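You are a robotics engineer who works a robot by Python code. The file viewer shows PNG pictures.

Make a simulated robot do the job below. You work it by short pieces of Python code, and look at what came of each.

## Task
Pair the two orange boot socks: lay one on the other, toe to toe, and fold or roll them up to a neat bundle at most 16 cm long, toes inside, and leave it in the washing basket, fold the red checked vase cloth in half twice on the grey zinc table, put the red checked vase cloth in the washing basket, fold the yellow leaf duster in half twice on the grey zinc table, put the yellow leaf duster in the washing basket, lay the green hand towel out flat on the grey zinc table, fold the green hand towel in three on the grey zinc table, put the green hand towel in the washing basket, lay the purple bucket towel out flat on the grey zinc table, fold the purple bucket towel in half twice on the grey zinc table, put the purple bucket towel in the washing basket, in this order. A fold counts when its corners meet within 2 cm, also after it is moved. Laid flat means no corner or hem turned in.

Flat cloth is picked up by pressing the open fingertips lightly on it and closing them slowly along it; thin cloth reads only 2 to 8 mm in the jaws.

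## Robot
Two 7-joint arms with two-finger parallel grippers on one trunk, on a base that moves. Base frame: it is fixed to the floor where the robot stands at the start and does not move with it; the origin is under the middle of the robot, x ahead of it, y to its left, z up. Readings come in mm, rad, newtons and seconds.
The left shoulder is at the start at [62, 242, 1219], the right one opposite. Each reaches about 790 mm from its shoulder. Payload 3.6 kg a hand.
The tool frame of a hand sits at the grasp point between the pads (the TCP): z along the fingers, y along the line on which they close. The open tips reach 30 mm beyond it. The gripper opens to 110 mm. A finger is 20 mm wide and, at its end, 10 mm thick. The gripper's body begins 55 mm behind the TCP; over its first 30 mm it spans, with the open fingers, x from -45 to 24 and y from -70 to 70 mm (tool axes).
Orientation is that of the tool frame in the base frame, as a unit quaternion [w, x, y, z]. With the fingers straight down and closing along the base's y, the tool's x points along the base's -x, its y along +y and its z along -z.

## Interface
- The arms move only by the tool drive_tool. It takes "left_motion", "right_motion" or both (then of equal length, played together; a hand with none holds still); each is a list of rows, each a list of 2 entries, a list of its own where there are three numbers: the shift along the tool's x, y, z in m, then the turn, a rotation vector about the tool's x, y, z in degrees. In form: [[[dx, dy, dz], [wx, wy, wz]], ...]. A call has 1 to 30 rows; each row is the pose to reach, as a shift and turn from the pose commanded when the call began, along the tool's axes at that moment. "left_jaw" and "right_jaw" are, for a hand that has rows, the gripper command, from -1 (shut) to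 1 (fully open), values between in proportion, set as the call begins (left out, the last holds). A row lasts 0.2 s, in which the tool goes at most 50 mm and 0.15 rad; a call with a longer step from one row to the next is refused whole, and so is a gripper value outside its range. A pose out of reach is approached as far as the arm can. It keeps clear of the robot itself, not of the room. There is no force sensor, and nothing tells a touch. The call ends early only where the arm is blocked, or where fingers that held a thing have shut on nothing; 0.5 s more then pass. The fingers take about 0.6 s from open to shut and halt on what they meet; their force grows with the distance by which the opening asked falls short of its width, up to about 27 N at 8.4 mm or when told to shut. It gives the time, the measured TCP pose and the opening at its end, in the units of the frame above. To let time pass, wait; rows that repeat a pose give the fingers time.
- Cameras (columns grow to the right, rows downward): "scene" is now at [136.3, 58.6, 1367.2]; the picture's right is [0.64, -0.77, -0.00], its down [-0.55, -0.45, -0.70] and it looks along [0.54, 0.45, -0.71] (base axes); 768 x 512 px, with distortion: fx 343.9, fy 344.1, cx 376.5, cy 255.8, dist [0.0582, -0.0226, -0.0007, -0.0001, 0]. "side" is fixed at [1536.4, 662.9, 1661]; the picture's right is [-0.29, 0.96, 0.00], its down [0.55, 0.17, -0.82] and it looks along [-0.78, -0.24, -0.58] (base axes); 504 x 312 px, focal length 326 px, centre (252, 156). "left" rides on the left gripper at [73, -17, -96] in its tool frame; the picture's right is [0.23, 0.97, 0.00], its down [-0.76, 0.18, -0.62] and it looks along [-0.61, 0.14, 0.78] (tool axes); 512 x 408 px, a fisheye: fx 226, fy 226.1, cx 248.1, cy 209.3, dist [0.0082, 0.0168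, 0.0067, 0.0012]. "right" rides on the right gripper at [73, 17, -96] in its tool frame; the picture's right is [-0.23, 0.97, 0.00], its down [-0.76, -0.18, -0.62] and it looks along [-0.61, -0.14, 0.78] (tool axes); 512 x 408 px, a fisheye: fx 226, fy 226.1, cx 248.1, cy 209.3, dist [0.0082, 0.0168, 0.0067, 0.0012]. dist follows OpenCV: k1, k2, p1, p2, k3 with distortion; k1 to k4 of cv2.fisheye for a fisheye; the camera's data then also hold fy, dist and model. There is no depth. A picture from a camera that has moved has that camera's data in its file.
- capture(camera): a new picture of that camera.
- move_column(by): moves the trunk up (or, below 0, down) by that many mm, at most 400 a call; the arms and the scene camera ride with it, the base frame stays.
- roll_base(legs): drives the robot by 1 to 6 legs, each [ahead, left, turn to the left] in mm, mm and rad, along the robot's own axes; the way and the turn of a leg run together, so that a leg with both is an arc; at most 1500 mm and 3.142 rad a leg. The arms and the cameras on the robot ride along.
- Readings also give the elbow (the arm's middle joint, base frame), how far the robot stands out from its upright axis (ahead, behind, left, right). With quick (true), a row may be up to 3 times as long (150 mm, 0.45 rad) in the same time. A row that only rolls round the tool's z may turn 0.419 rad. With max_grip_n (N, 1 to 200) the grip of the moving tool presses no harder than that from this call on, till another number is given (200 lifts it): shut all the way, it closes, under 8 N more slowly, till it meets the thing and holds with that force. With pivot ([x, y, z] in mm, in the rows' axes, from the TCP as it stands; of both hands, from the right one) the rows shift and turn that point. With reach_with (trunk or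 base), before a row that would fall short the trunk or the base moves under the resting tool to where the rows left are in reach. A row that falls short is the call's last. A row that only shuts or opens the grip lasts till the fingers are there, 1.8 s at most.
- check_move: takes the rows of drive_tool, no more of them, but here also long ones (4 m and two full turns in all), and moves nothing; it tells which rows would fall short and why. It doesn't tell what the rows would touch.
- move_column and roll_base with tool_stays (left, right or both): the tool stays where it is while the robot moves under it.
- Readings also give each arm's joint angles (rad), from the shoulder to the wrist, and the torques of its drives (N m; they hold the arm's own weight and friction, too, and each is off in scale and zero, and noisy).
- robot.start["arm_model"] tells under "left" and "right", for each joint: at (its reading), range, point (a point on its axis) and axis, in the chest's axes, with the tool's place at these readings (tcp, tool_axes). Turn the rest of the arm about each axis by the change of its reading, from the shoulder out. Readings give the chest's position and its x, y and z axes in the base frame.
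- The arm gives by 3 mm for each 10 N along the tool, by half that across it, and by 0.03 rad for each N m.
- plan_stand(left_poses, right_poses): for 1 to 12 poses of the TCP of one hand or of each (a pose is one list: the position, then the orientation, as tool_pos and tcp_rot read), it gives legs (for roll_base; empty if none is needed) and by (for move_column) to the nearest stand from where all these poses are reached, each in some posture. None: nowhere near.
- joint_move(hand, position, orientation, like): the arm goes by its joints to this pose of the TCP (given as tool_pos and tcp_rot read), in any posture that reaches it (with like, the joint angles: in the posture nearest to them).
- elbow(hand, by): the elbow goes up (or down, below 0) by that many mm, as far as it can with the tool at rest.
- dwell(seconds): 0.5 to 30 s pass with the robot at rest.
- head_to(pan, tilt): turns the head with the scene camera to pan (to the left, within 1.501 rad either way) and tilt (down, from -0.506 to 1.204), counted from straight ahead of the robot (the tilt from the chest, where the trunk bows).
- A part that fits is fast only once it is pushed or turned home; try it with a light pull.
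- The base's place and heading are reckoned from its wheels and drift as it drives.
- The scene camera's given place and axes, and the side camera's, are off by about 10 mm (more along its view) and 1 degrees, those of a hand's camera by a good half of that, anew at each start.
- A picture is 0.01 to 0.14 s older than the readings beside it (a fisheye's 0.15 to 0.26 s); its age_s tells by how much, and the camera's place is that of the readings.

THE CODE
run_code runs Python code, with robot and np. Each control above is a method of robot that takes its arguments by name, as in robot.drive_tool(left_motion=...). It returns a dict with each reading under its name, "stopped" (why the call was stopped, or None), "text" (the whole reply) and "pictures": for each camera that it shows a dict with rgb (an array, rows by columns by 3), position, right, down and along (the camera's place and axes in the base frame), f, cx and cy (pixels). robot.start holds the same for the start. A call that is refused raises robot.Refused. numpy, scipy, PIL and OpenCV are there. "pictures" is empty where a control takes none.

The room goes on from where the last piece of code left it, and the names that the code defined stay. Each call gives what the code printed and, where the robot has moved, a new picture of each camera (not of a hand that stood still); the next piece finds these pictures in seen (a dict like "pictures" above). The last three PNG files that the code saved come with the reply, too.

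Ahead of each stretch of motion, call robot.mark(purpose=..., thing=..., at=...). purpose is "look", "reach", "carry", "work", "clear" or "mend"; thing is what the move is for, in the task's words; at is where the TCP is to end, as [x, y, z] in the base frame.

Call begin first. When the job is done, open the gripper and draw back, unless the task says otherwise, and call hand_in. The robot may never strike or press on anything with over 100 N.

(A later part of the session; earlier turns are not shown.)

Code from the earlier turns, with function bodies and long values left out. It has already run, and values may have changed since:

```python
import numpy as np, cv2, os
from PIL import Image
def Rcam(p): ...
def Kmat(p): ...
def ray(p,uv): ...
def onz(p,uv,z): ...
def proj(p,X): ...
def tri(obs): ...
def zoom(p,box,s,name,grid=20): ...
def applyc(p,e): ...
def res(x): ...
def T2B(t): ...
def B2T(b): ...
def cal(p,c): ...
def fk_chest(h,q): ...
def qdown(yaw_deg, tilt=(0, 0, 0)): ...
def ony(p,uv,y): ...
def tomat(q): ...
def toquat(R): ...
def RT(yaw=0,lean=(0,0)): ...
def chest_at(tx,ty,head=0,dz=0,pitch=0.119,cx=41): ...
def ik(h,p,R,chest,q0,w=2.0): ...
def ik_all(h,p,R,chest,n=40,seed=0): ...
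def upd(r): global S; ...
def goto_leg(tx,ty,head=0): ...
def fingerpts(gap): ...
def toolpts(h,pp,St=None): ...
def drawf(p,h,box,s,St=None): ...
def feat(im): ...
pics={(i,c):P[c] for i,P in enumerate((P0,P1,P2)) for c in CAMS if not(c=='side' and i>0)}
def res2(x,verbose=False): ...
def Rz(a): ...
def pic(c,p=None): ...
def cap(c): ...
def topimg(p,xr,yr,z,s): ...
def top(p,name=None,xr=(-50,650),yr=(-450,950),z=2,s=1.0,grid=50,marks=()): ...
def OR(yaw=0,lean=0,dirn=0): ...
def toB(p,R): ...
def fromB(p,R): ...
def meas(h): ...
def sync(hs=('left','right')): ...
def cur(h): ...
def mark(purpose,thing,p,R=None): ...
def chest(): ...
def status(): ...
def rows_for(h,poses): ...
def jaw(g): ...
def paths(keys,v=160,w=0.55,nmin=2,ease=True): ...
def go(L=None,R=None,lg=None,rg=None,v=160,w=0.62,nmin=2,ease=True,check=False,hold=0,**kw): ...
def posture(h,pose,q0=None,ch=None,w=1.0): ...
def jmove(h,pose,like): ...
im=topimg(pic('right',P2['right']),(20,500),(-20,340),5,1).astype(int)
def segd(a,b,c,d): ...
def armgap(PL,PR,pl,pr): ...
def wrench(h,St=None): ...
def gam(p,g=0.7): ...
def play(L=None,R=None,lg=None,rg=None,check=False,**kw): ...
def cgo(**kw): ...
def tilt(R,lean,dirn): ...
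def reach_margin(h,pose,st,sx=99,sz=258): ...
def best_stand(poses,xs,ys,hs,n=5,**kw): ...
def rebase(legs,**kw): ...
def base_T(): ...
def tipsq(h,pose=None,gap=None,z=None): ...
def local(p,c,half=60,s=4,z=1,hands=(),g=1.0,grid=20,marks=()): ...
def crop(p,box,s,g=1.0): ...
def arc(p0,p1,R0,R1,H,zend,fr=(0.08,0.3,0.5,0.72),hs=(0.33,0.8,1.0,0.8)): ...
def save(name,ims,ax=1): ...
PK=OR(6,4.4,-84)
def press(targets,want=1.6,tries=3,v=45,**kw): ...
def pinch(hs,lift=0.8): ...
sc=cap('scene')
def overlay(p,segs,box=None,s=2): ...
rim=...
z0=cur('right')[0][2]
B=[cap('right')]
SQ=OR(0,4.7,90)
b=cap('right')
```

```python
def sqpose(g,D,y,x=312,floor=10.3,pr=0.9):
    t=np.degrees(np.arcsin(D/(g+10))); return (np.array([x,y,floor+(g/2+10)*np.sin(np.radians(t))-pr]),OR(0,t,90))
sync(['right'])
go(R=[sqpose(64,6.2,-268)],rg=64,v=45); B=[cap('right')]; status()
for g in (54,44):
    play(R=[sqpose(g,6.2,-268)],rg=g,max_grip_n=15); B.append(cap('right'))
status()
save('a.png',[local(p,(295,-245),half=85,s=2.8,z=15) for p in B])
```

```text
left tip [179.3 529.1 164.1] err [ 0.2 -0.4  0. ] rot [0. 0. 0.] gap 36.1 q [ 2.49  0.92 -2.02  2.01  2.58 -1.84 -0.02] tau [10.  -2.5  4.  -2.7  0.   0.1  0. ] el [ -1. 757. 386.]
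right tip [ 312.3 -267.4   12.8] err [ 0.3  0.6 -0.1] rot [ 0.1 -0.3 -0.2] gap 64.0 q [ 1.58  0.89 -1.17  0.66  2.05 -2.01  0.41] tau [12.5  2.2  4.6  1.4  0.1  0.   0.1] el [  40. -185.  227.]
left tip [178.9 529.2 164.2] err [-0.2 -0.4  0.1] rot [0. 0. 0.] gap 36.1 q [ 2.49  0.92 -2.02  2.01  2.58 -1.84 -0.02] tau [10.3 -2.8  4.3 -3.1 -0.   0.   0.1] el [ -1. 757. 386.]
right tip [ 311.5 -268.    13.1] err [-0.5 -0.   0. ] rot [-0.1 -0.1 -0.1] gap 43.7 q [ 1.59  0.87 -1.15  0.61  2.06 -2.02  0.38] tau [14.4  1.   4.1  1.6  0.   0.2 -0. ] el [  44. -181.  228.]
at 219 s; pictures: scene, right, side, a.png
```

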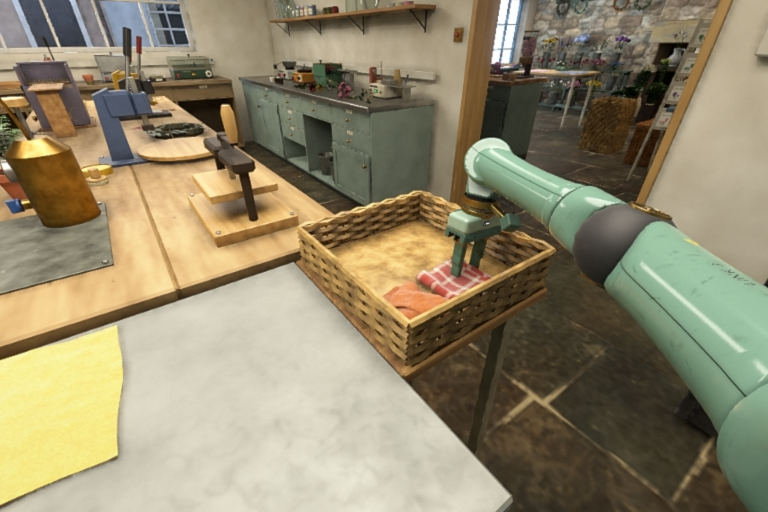

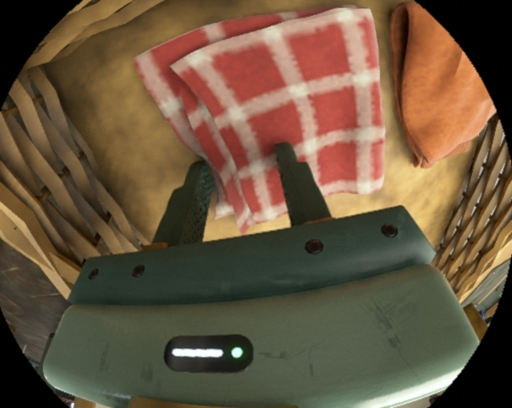

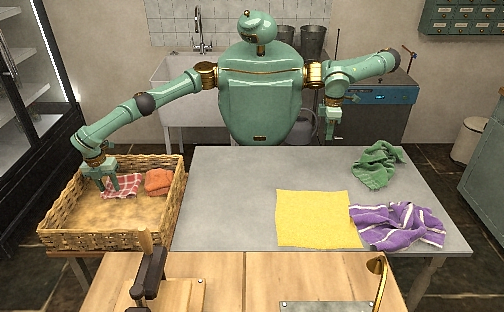

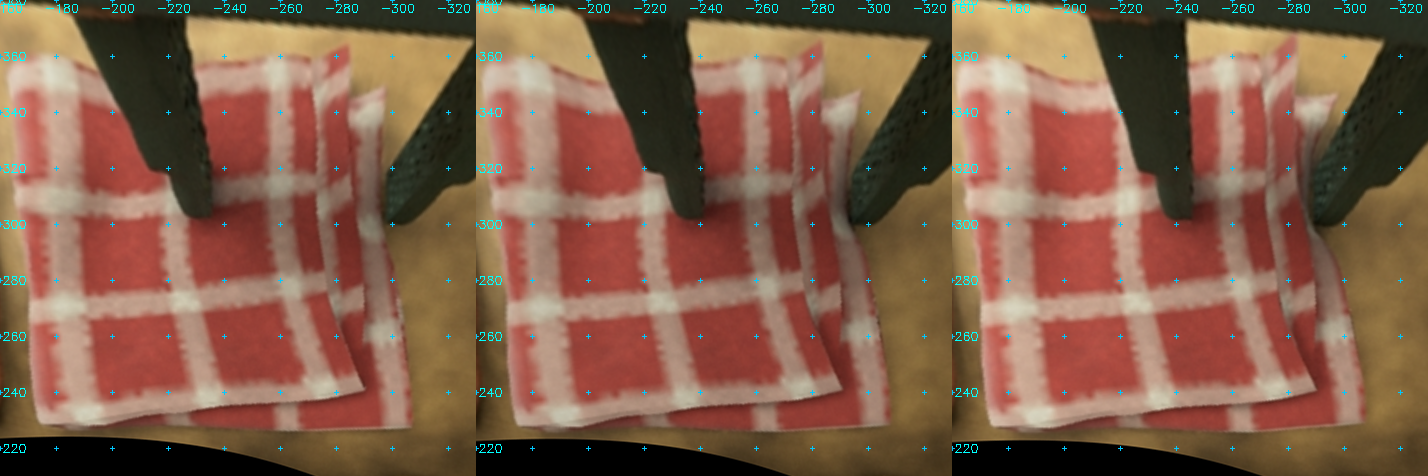

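```python
status()
import inspect
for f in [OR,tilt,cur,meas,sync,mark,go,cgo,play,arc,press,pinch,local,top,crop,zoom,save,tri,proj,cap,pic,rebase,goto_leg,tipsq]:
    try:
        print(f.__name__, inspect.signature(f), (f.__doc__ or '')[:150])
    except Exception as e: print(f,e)
ps=cap('scene'); pr=cap('right'); pd=cap('side')
save('a',[ps['rgb']]); save('b',[pr['rgb']]); save('c',[pd['rgb']])
```

```text
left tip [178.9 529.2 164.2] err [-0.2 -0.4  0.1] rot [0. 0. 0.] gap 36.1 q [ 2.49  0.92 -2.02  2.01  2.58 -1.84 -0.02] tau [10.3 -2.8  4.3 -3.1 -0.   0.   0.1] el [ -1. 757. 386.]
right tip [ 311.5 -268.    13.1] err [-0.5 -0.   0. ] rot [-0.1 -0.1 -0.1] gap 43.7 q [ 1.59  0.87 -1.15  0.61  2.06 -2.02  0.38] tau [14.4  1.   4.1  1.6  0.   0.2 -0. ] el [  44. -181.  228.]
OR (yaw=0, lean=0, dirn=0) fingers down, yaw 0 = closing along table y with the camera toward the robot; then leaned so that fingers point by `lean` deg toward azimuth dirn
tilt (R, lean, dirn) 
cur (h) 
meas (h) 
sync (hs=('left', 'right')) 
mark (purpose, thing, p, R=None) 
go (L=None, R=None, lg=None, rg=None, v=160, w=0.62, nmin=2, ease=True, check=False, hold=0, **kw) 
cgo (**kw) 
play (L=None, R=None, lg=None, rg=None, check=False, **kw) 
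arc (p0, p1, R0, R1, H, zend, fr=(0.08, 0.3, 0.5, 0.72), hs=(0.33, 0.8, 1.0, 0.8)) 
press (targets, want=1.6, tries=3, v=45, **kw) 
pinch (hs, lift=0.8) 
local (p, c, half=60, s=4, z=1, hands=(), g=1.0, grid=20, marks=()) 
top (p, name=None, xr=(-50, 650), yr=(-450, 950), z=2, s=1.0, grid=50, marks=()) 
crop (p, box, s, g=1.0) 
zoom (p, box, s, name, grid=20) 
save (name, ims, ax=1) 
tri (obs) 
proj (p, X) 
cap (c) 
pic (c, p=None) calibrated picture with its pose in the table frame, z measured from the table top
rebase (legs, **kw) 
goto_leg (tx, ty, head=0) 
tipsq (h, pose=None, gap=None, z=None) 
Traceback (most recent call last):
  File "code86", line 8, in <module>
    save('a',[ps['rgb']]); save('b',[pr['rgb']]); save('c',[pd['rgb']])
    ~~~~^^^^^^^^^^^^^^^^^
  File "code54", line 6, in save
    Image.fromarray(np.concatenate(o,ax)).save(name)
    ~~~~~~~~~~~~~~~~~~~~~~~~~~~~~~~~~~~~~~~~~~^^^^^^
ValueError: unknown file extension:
at 219 s; pictures: none, as the robot has not moved
```

```python
save('a.png',[ps['rgb']]); save('b.png',[crop(pr,(0,0,512,408),2,1.0)] if False else [np.array(Image.fromarray(pr['rgb']).resize((1024,816),Image.LANCZOS))]); save('c.png',[np.array(Image.fromarray(pd['rgb']).resize((1008,624),Image.LANCZOS))])
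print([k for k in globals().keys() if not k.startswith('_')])
```

```text
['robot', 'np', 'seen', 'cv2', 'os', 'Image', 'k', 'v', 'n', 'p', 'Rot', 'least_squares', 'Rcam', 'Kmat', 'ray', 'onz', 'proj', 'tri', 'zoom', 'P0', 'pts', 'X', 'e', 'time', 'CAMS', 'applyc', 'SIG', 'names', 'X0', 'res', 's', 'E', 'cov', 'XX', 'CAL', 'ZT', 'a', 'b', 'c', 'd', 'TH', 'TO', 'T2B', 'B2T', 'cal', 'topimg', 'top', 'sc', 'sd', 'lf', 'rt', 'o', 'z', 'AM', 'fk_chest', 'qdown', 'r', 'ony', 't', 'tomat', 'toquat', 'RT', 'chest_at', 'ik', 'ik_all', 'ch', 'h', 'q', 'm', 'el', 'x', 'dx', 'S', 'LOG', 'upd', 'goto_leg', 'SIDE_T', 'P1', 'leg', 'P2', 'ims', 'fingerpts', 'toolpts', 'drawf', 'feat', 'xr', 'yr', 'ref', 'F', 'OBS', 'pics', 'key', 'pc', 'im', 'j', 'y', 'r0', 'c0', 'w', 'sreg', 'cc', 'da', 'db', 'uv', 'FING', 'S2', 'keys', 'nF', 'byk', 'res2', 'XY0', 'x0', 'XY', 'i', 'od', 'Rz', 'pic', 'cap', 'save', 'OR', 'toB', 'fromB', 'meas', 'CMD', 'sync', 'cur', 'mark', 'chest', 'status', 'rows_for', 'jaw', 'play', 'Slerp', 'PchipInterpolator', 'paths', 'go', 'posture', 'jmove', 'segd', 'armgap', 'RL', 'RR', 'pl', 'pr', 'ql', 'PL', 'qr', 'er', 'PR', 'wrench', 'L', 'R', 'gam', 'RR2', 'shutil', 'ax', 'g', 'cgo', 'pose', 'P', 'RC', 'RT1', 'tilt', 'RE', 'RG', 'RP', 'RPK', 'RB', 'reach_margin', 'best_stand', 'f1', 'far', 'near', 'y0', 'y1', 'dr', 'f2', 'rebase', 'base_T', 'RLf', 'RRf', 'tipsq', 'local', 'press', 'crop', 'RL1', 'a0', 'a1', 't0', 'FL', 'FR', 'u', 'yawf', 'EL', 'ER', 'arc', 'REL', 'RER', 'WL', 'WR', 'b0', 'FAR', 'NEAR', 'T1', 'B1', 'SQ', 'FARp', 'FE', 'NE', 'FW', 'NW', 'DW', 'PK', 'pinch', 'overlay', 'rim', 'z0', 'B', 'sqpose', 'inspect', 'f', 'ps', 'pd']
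at 219 s; pictures: a.png, b.png, c.png
```

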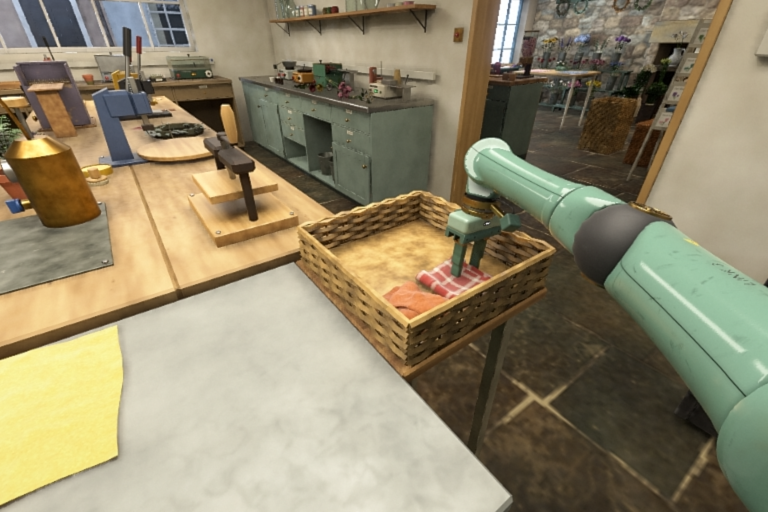

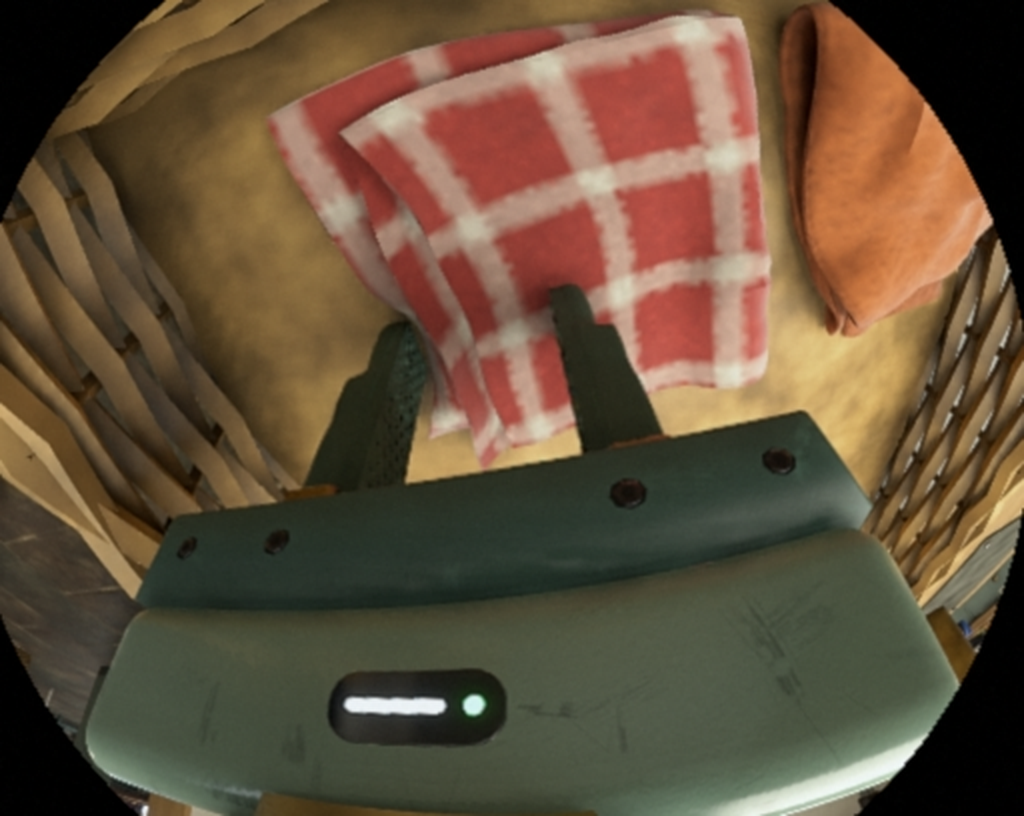

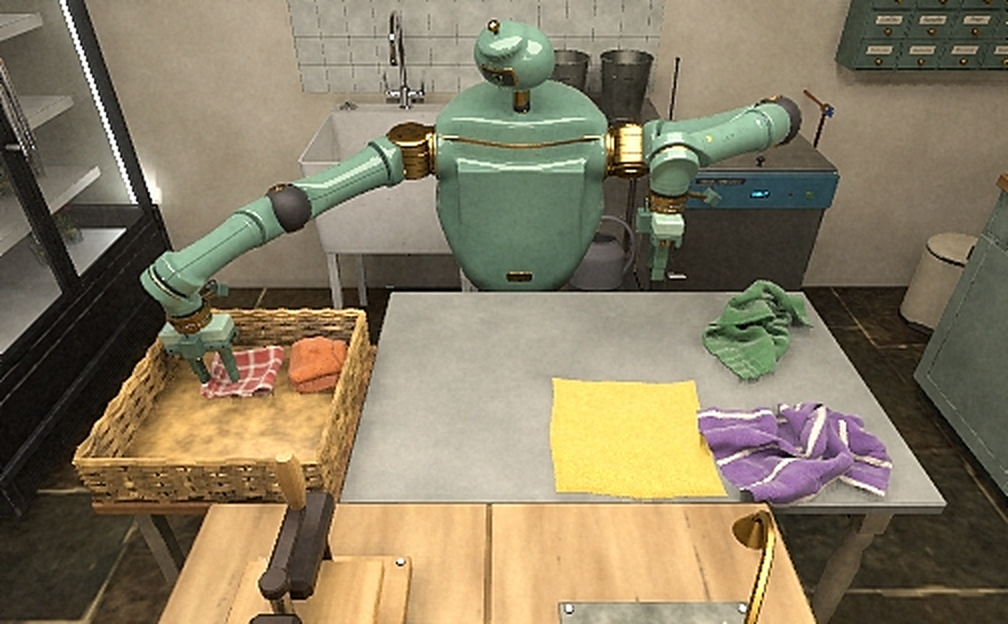

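```python
PK['mend0']=pr if isinstance(PK,dict) else None
im=Image.fromarray(pr['rgb']).crop((120,30,330,250)).resize((1050,1100),Image.BICUBIC)
save('a.png',[gam(np.array(im),0.8) if False else np.array(im)])
print(type(PK), type(pics), list(pics.keys())[-15:] if isinstance(pics,dict) else None)
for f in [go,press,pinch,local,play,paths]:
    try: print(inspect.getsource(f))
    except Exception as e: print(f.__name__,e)
```

```text
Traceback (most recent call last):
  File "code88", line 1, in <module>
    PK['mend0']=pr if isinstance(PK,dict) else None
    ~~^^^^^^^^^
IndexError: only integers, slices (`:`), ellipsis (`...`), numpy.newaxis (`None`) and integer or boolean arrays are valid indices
at 219 s; pictures: none, as the robot has not moved
```

```python
KEEP={'mend0':pr}
im=Image.fromarray(pr['rgb']).crop((120,30,330,250)).resize((1050,1100),Image.BICUBIC)
save('a.png',[np.array(im)])
print(pr.keys())
```

```text
dict_keys(['position', 'right', 'down', 'along', 'f', 'cx', 'cy', 'fy', 'dist', 'model', 'age_s', 'rgb', 'cam'])
at 219 s; pictures: a.png
```

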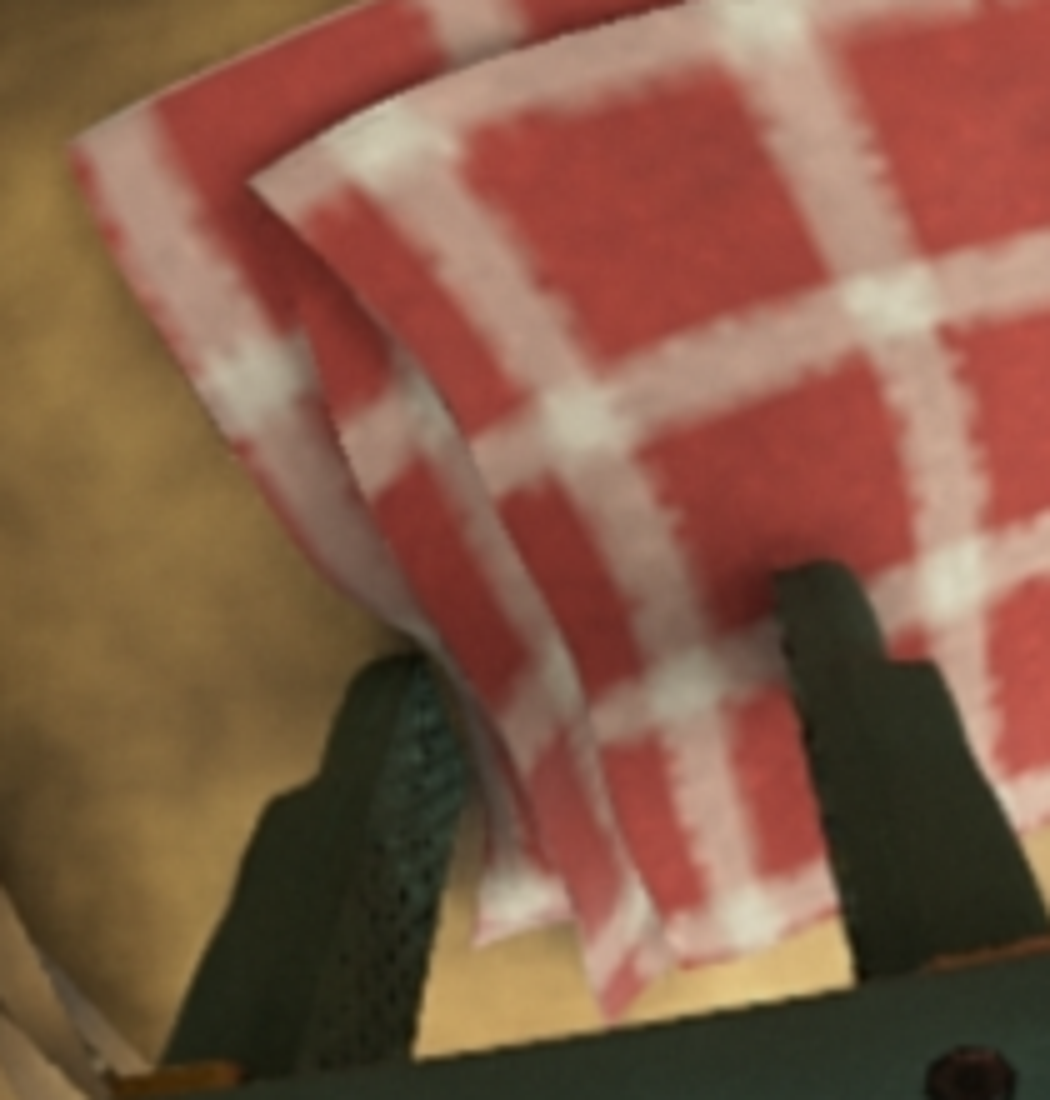

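```python
p0,R0=cur('right')
mark('mend','red checked vase cloth',[300,-285,45],OR(0,0,0))
cgo(R=[(p0+[0,-5,3],R0),(np.array([306,-279,28]),OR(0,4,90)),(np.array([300,-287,45]),OR(0,2,90))],rg=52,v=60)
robot.dwell(seconds=0.5) if False else None
pr1=cap('right'); KEEP['mend1']=pr1; ps1=cap('scene'); KEEP['mend1s']=ps1
im=Image.fromarray(pr1['rgb']).crop((130,50,390,290)).resize((1040,960),Image.BICUBIC)
save('a.png',[np.array(im)])
save('b.png',[local(pr1,(295,-250),100,5,14,hands=('right',))])
status()
```

```text
left tip [179.2 529.2 164.1] err [ 0.1 -0.3  0. ] rot [0. 0. 0.] gap 36.1 q [ 2.49  0.92 -2.02  2.01  2.58 -1.84 -0.02] tau [10.4 -2.6  4.2 -3.  -0.   0.1  0. ] el [ -1. 757. 386.]
right tip [ 299.7 -287.1   44.3] err [-0.3 -0.1 -0.7] rot [ 0.1 -0.2 -0.1] gap 51.7 q [ 1.63  0.95 -1.17  0.74  2.05 -2.09  0.47] tau [14.2  1.4  5.1  1.  -0.1 -0.  -0. ] el [  28. -197.  239.]
at 221 s; pictures: scene, right, side, a.png, b.png
```

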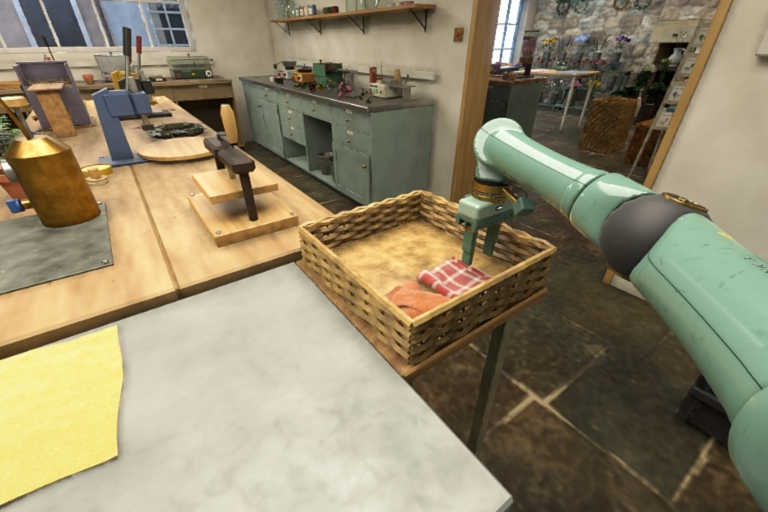

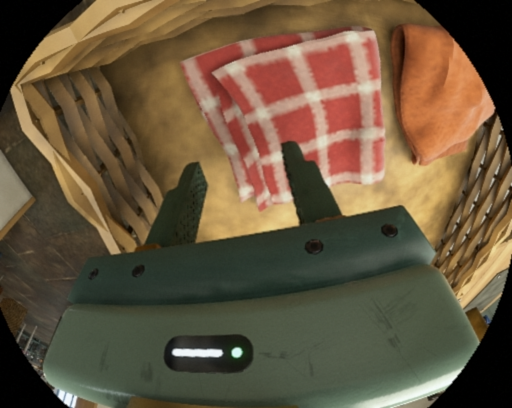

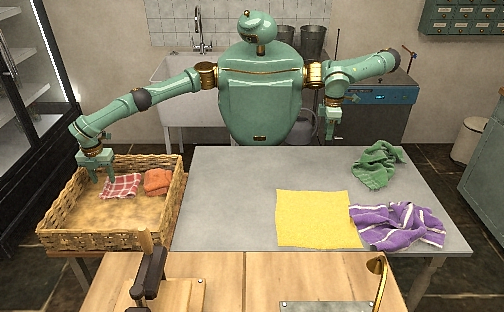

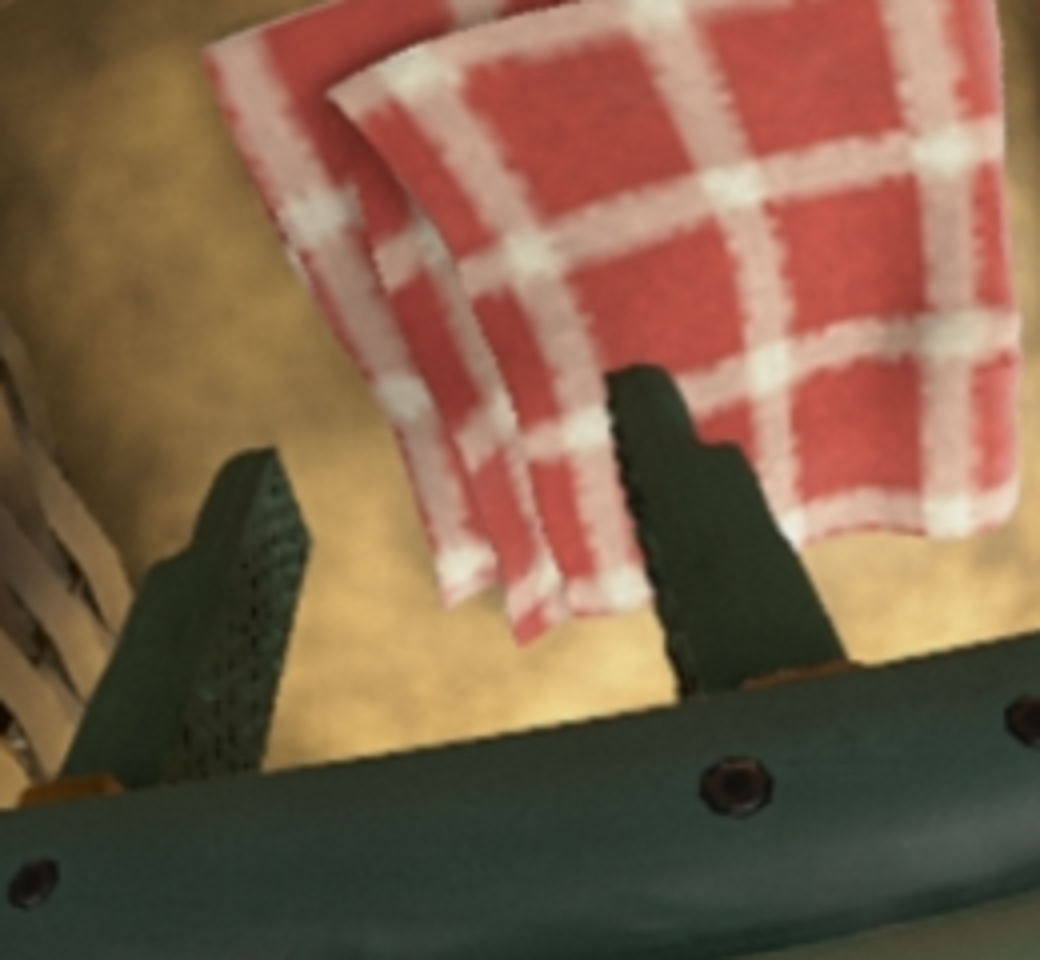

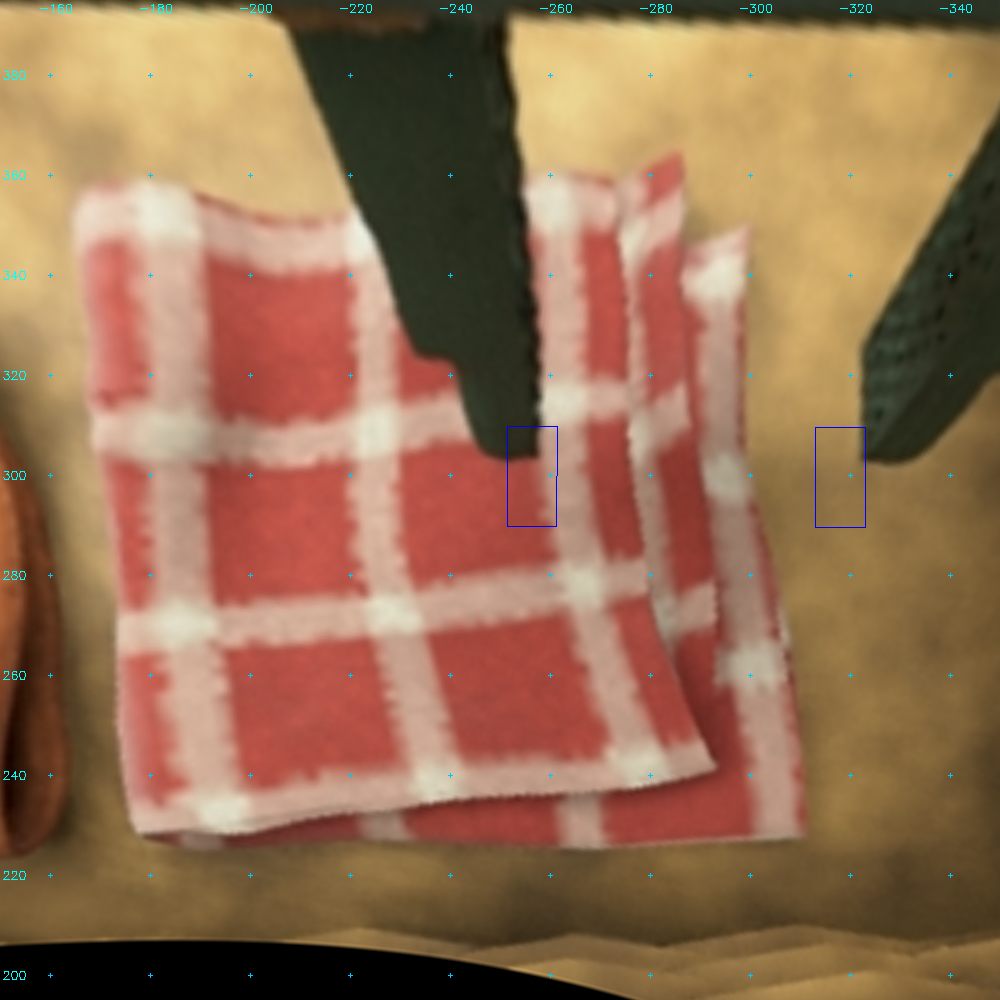

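```python
def u0(x,y): return (120+x/5-0.5,30+y/5-0.5)
def u1(x,y): return (130+x/4-0.5,50+y/4-0.5)
A={'low near':(u0(72,145),u1(203,50)),'up near':(u0(248,183),u1(327,94)),'low far':(u0(475,948),u1(446,610)),'TL far':(u0(610,1025),u1(520,647)),'BL far':(u0(680,968),u1(568,612)),
'TL edge stripe':(u0(355,465),u1(382,268)),'BL edge stripe':(u0(483,470),u1(463,277)),'cross1':(u0(580,420),u1(528,257)),'cross2':(u0(885,305),u1(737,187)),'cross3':(u0(690,695),u1(588,425)),'TL stripe2':(u0(515,745),u1(465,452)),'lowcross':(u0(255,390),u1(318,215)),'cross0':(u0(385,145),u1(415,70))}
for k,(a,b) in A.items():
    r=tri([(pr,a),(pr1,b)]); print(k,np.round(r[0],1) if isinstance(r,tuple) else np.round(r,1), np.round(r[1],1) if isinstance(r,tuple) else '')
```

```text
low near [ 226.3 -316.9  -13.7] [0.6 0.6]
up near [ 241.3 -293.6    2.6] [1.3 1.3]
low far [ 367.1 -303.9  -10.2] [0.5 0.5]
TL far [ 357.  -283.1   24.8] [2.4 2.4]
BL far [ 351.8 -271.4   22.8] [2.5 2.5]
TL edge stripe [ 284.5 -297.6  -27.5] [0.2 0.2]
BL edge stripe [ 297.7 -281.5  -51.3] [0.1 0.1]
cross1 [ 292.5 -264.1  -41.9] [1.4 1.4]
cross2 [ 268.9 -231.7   29.5] [0.7 0.7]
cross3 [ 316.9 -260.3    9.9] [2.1 2.1]
TL stripe2 [ 329.7 -287.7  -13.8] [2.5 2.5]
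lowcross [ 268.1 -307.1  -23.6] [0. 0.]
cross0 [ 241.7 -277.9   -5.3] [1.1 1.1]
at 221 s; pictures: none, as the robot has not moved
```

```python
RM=OR(-25,10,-25)
for z in (36,12):
    print(go(R=[(np.array([354,-278,z]),RM)],check=True))
print(RM.round(2))
```

```text
every row is in reach
every row is in reach
[[-0.89  0.42  0.16]
 [ 0.42  0.91 -0.07]
 [-0.17 -0.   -0.98]]
at 221 s; pictures: scene, side
```

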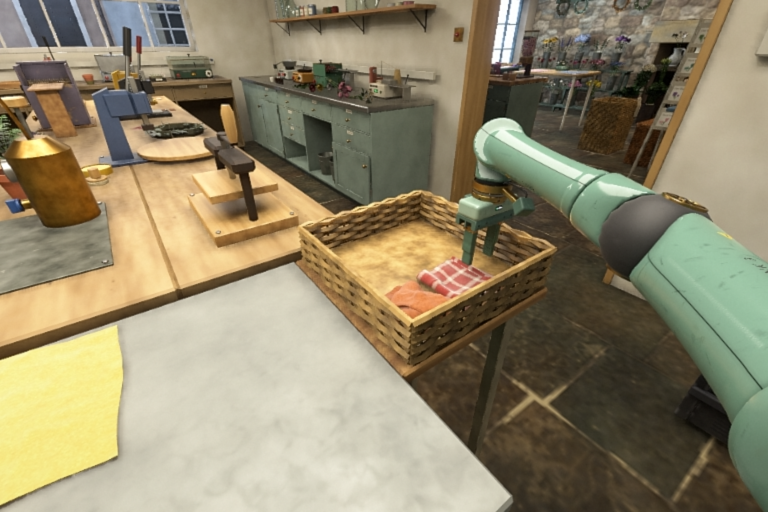

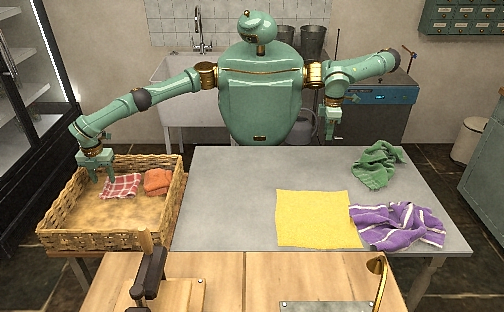

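```python
RM=OR(-25,8,-25)
mark('mend','red checked vase cloth',[352,-279,32],RM)
cgo(R=[(np.array([352,-279,32]),RM)],rg=40,v=90)
pr2=cap('right'); KEEP['mend2']=pr2
im=Image.fromarray(pr2['rgb']).crop((150,30,390,250)).resize((960,880),Image.BICUBIC)
save('a.png',[np.array(im)])
save('b.png',[local(pr2,(310,-250),100,5,14,hands=('right',))])
status()
```

```text
left tip [179.1 529.  164.2] err [-0.  -0.5  0.1] rot [0. 0. 0.] gap 36.1 q [ 2.49  0.92 -2.02  2.01  2.58 -1.84 -0.02] tau [10.1 -2.2  4.2 -3.4  0.   0.   0. ] el [ -1. 757. 386.]
right tip [ 351.7 -279.1   31.6] err [-0.3 -0.1 -0.4] rot [ 0.1  0.2 -0.2] gap 40.3 q [ 1.63  0.86 -1.19  0.68  1.85 -1.83  0.8 ] tau [14.5  2.   4.9  1.4 -0.2  0.2 -0. ] el [  49. -177.  235.]
at 222 s; pictures: scene, right, side, a.png, b.png
```

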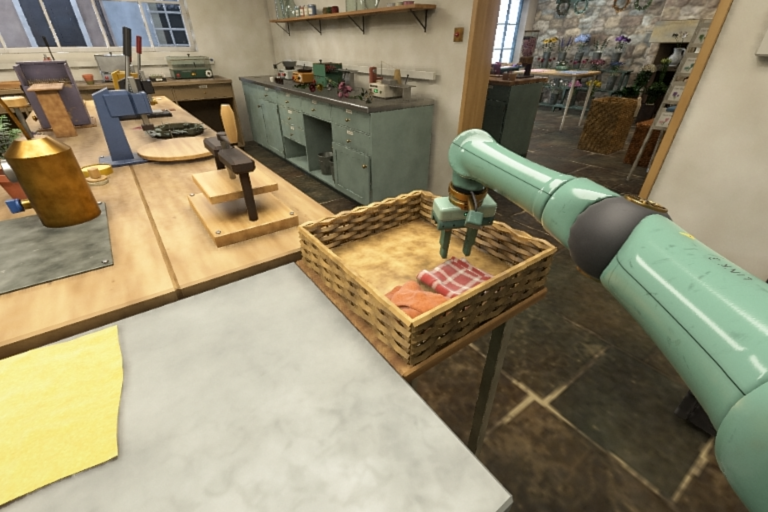

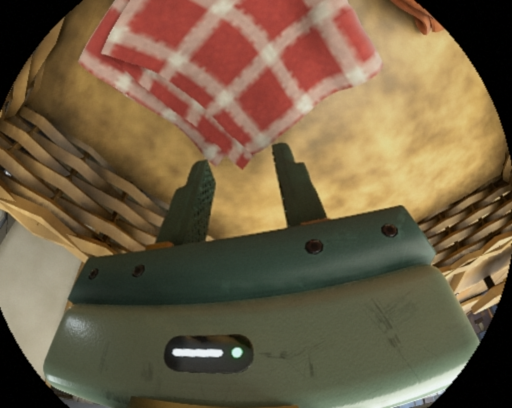

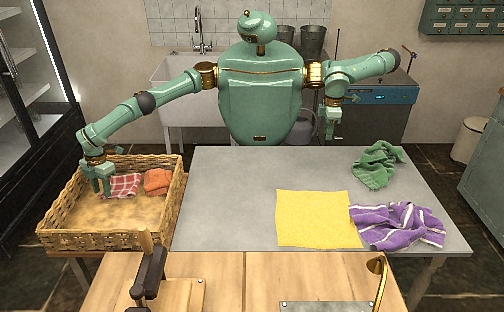

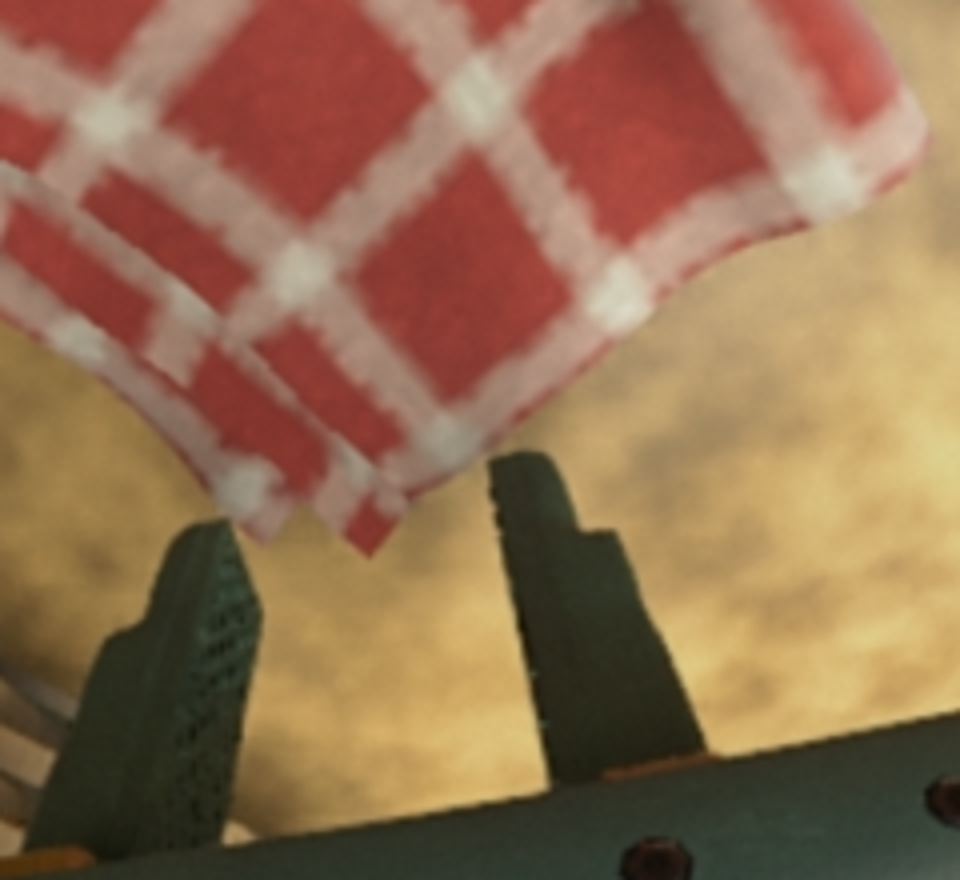

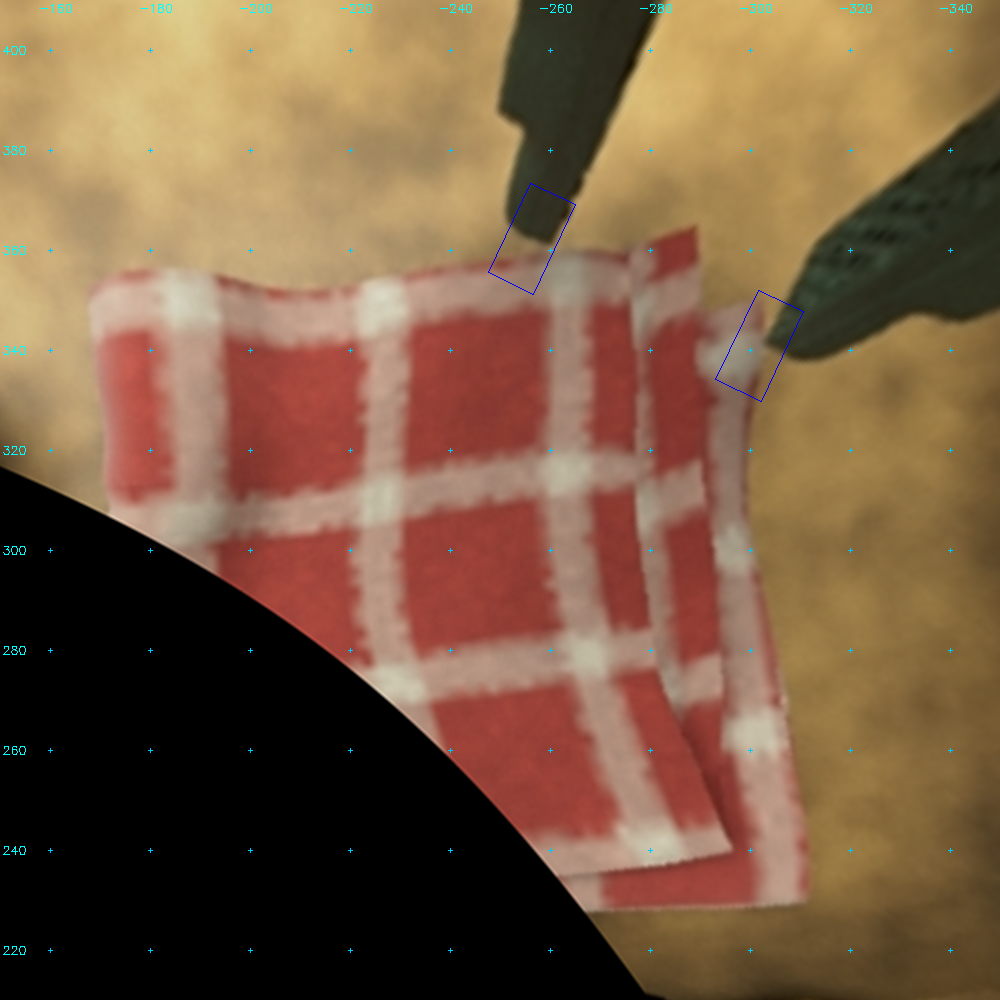

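```python
def u2(x,y): return (150+x/4-0.5,30+y/4-0.5)
A={'low far':(u1(446,610),u2(264,545)),'TL far':(u1(520,647),u2(370,558)),'BL far':(u1(568,612),u2(402,497)),
'cross1':(u1(528,257),u2(110,122)),'cross3':(u1(588,425),u2(300,275)),'cross4':(u1(768,372),u2(482,92)),'cross5':(u1(622,588),u2(447,440)),'lowcross':(u1(462,568),u2(243,490)),'lowcross2':(u1(400,400),u2(78,343)),'spinecross':(u1(950,512),u2(828,185)),
'low near':(u1(203,50),(79.5,60.5)),'up near':(u1(327,94),(101,53))}
for k,(a,b) in A.items():
    r=tri([(pr1,a),(pr2,b)]); print(k,np.round(r[0],1),np.round(r[1],1))
print(pr1['position'],pr2['position'])
```

```text
low far [ 347.5 -299.2   18.2] [0.5 0.5]
TL far [ 360.7 -285.9   19.5] [0.7 0.7]
BL far [ 354.7 -274.1   18.4] [0.7 0.7]
cross1 [ 278.8 -267.3   13.3] [0.5 0.5]
cross3 [ 315.2 -262.8   12.5] [1. 1.]
cross4 [ 310.  -225.2   13. ] [0.1 0.1]
cross5 [ 350.6 -261.7   18.9] [0.4 0.4]
lowcross [ 336.  -293.    20.6] [0.3 0.3]
lowcross2 [ 299.8 -296.2   15.1] [0.5 0.5]
spinecross [ 343.7 -190.2   25.5] [1.2 1.2]
low near [ 228.2 -312.3    9.1] [0.6 0.6]
up near [ 241.8 -292.8   19.7] [0.6 0.6]
[ 234.74332813 -273.02974115  171.99937822] [ 285.88187297 -227.47819061  148.64823   ]
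at 222 s; pictures: none, as the robot has not moved
```

```python
RM=OR(2,2.6,90)
mark('mend','red checked vase cloth',[305,-282,13.5],RM)
cgo(R=[(np.array([322,-281,31]),OR(-6,4,20)),(np.array([305,-282,24]),RM)],rg=27,v=90)
press({'right':([305,-282],13.6,RM)},want=1.1)
pr3=cap('right'); KEEP['mend3']=pr3
im=Image.fromarray(pr3['rgb']).crop((130,30,390,250)).resize((1040,880),Image.BICUBIC)
save('a.png',[np.array(im)])
save('b.png',[local(pr3,(295,-250),100,5,14,hands=('right',))])
status()
```

```text
z {'right': 13.6} give {'right': 0.1}
z {'right': 12.1} give {'right': 0.7}
left tip [179.1 529.2 164.2] err [ 0.  -0.3  0.1] rot [0. 0. 0.] gap 36.1 q [ 2.49  0.92 -2.02  2.01  2.58 -1.84 -0.02] tau [10.3 -2.8  4.1 -3.  -0.1  0.1  0.1] el [ -1. 757. 386.]
right tip [ 304.9 -282.6   12.8] err [-0.1 -0.6  0.7] rot [-0.3 -0.1 -0.1] gap 27.3 q [ 1.56  0.92 -1.12  0.7   1.99 -2.01  0.38] tau [12.6  1.8  4.7  1.  -0.2  0.  -0.1] el [  33. -190.  224.]
at 225 s; pictures: scene, right, side, a.png, b.png
```

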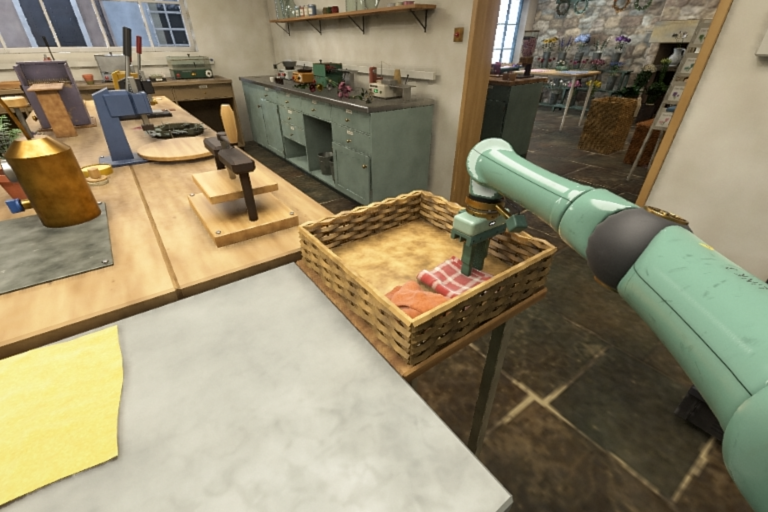

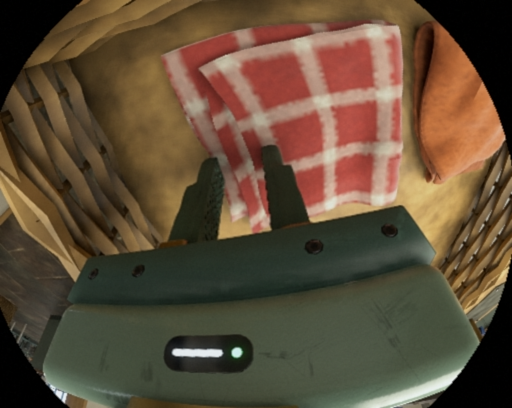

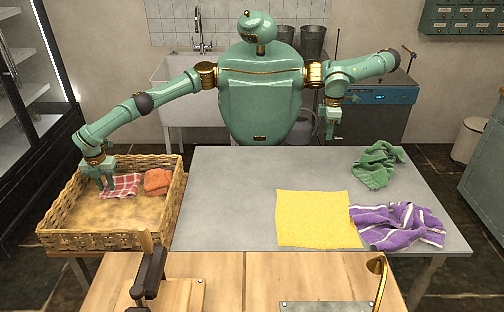

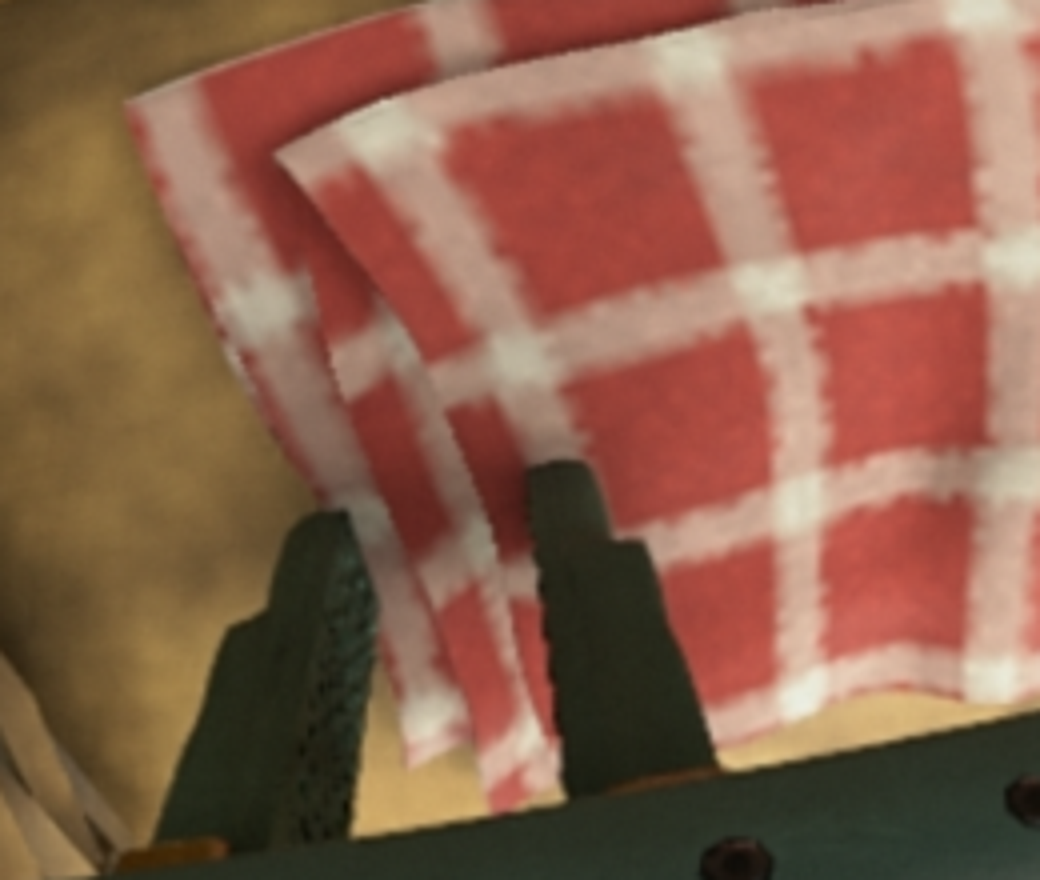

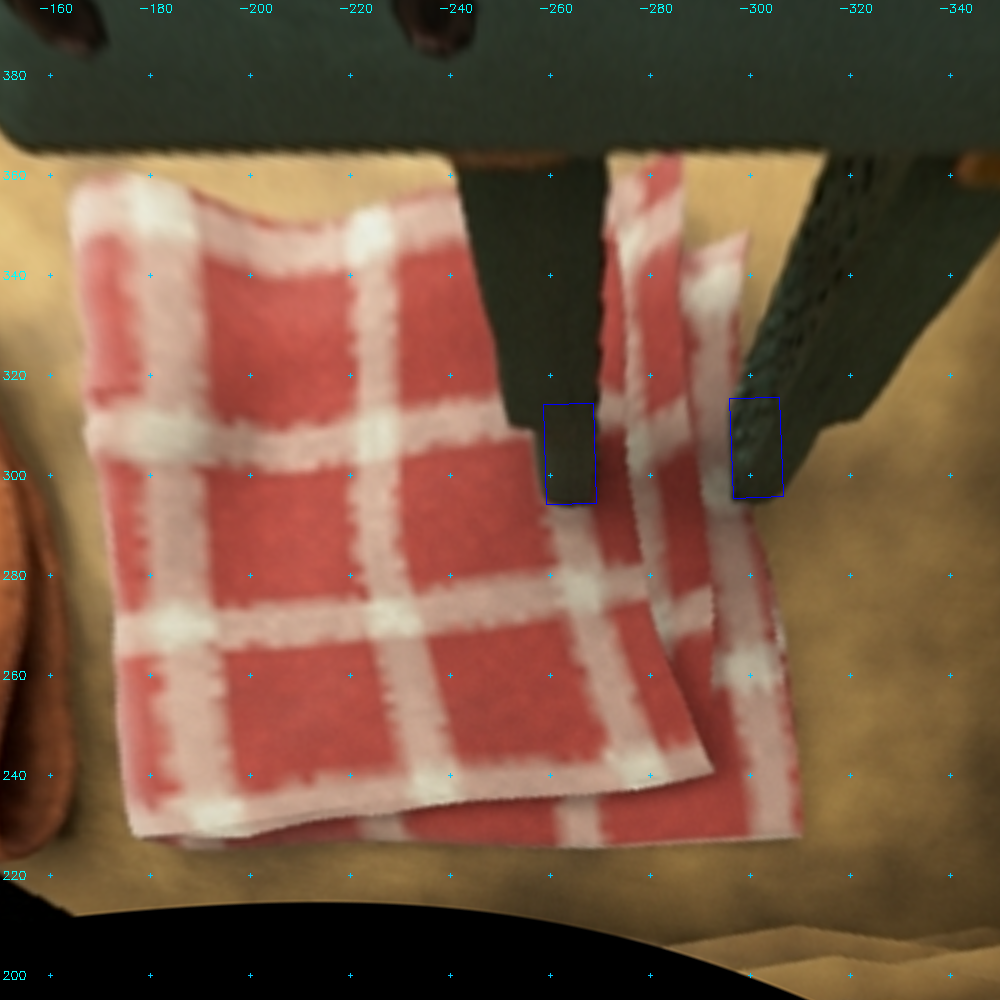

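```python
play(R=[cur('right')],rg=12.5,max_grip_n=7)
pr4=cap('right'); KEEP['mend4']=pr4
im=Image.fromarray(pr4['rgb']).crop((130,10,420,250)).resize((1160,960),Image.BICUBIC)
save('a.png',[np.array(im)])
save('b.png',[local(pr4,(295,-250),100,5,14,hands=('right',))])
status()
```

```text
left tip [178.9 529.6 164.1] err [-0.2  0.1  0. ] rot [0. 0. 0.] gap 36.1 q [ 2.49  0.92 -2.02  2.01  2.58 -1.84 -0.02] tau [10.2 -2.4  4.3 -3.1 -0.   0.1  0.1] el [ -1. 757. 386.]
right tip [ 305.2 -282.1   13.1] err [ 0.2 -0.1  1. ] rot [ 0.1  0.2 -0.1] gap 11.2 q [ 1.56  0.91 -1.12  0.68  1.99 -2.02  0.37] tau [12.4  2.7  4.1  0.8 -0.4  0.1 -0.1] el [  36. -187.  225.]
at 227 s; pictures: scene, right, side, a.png, b.png
```

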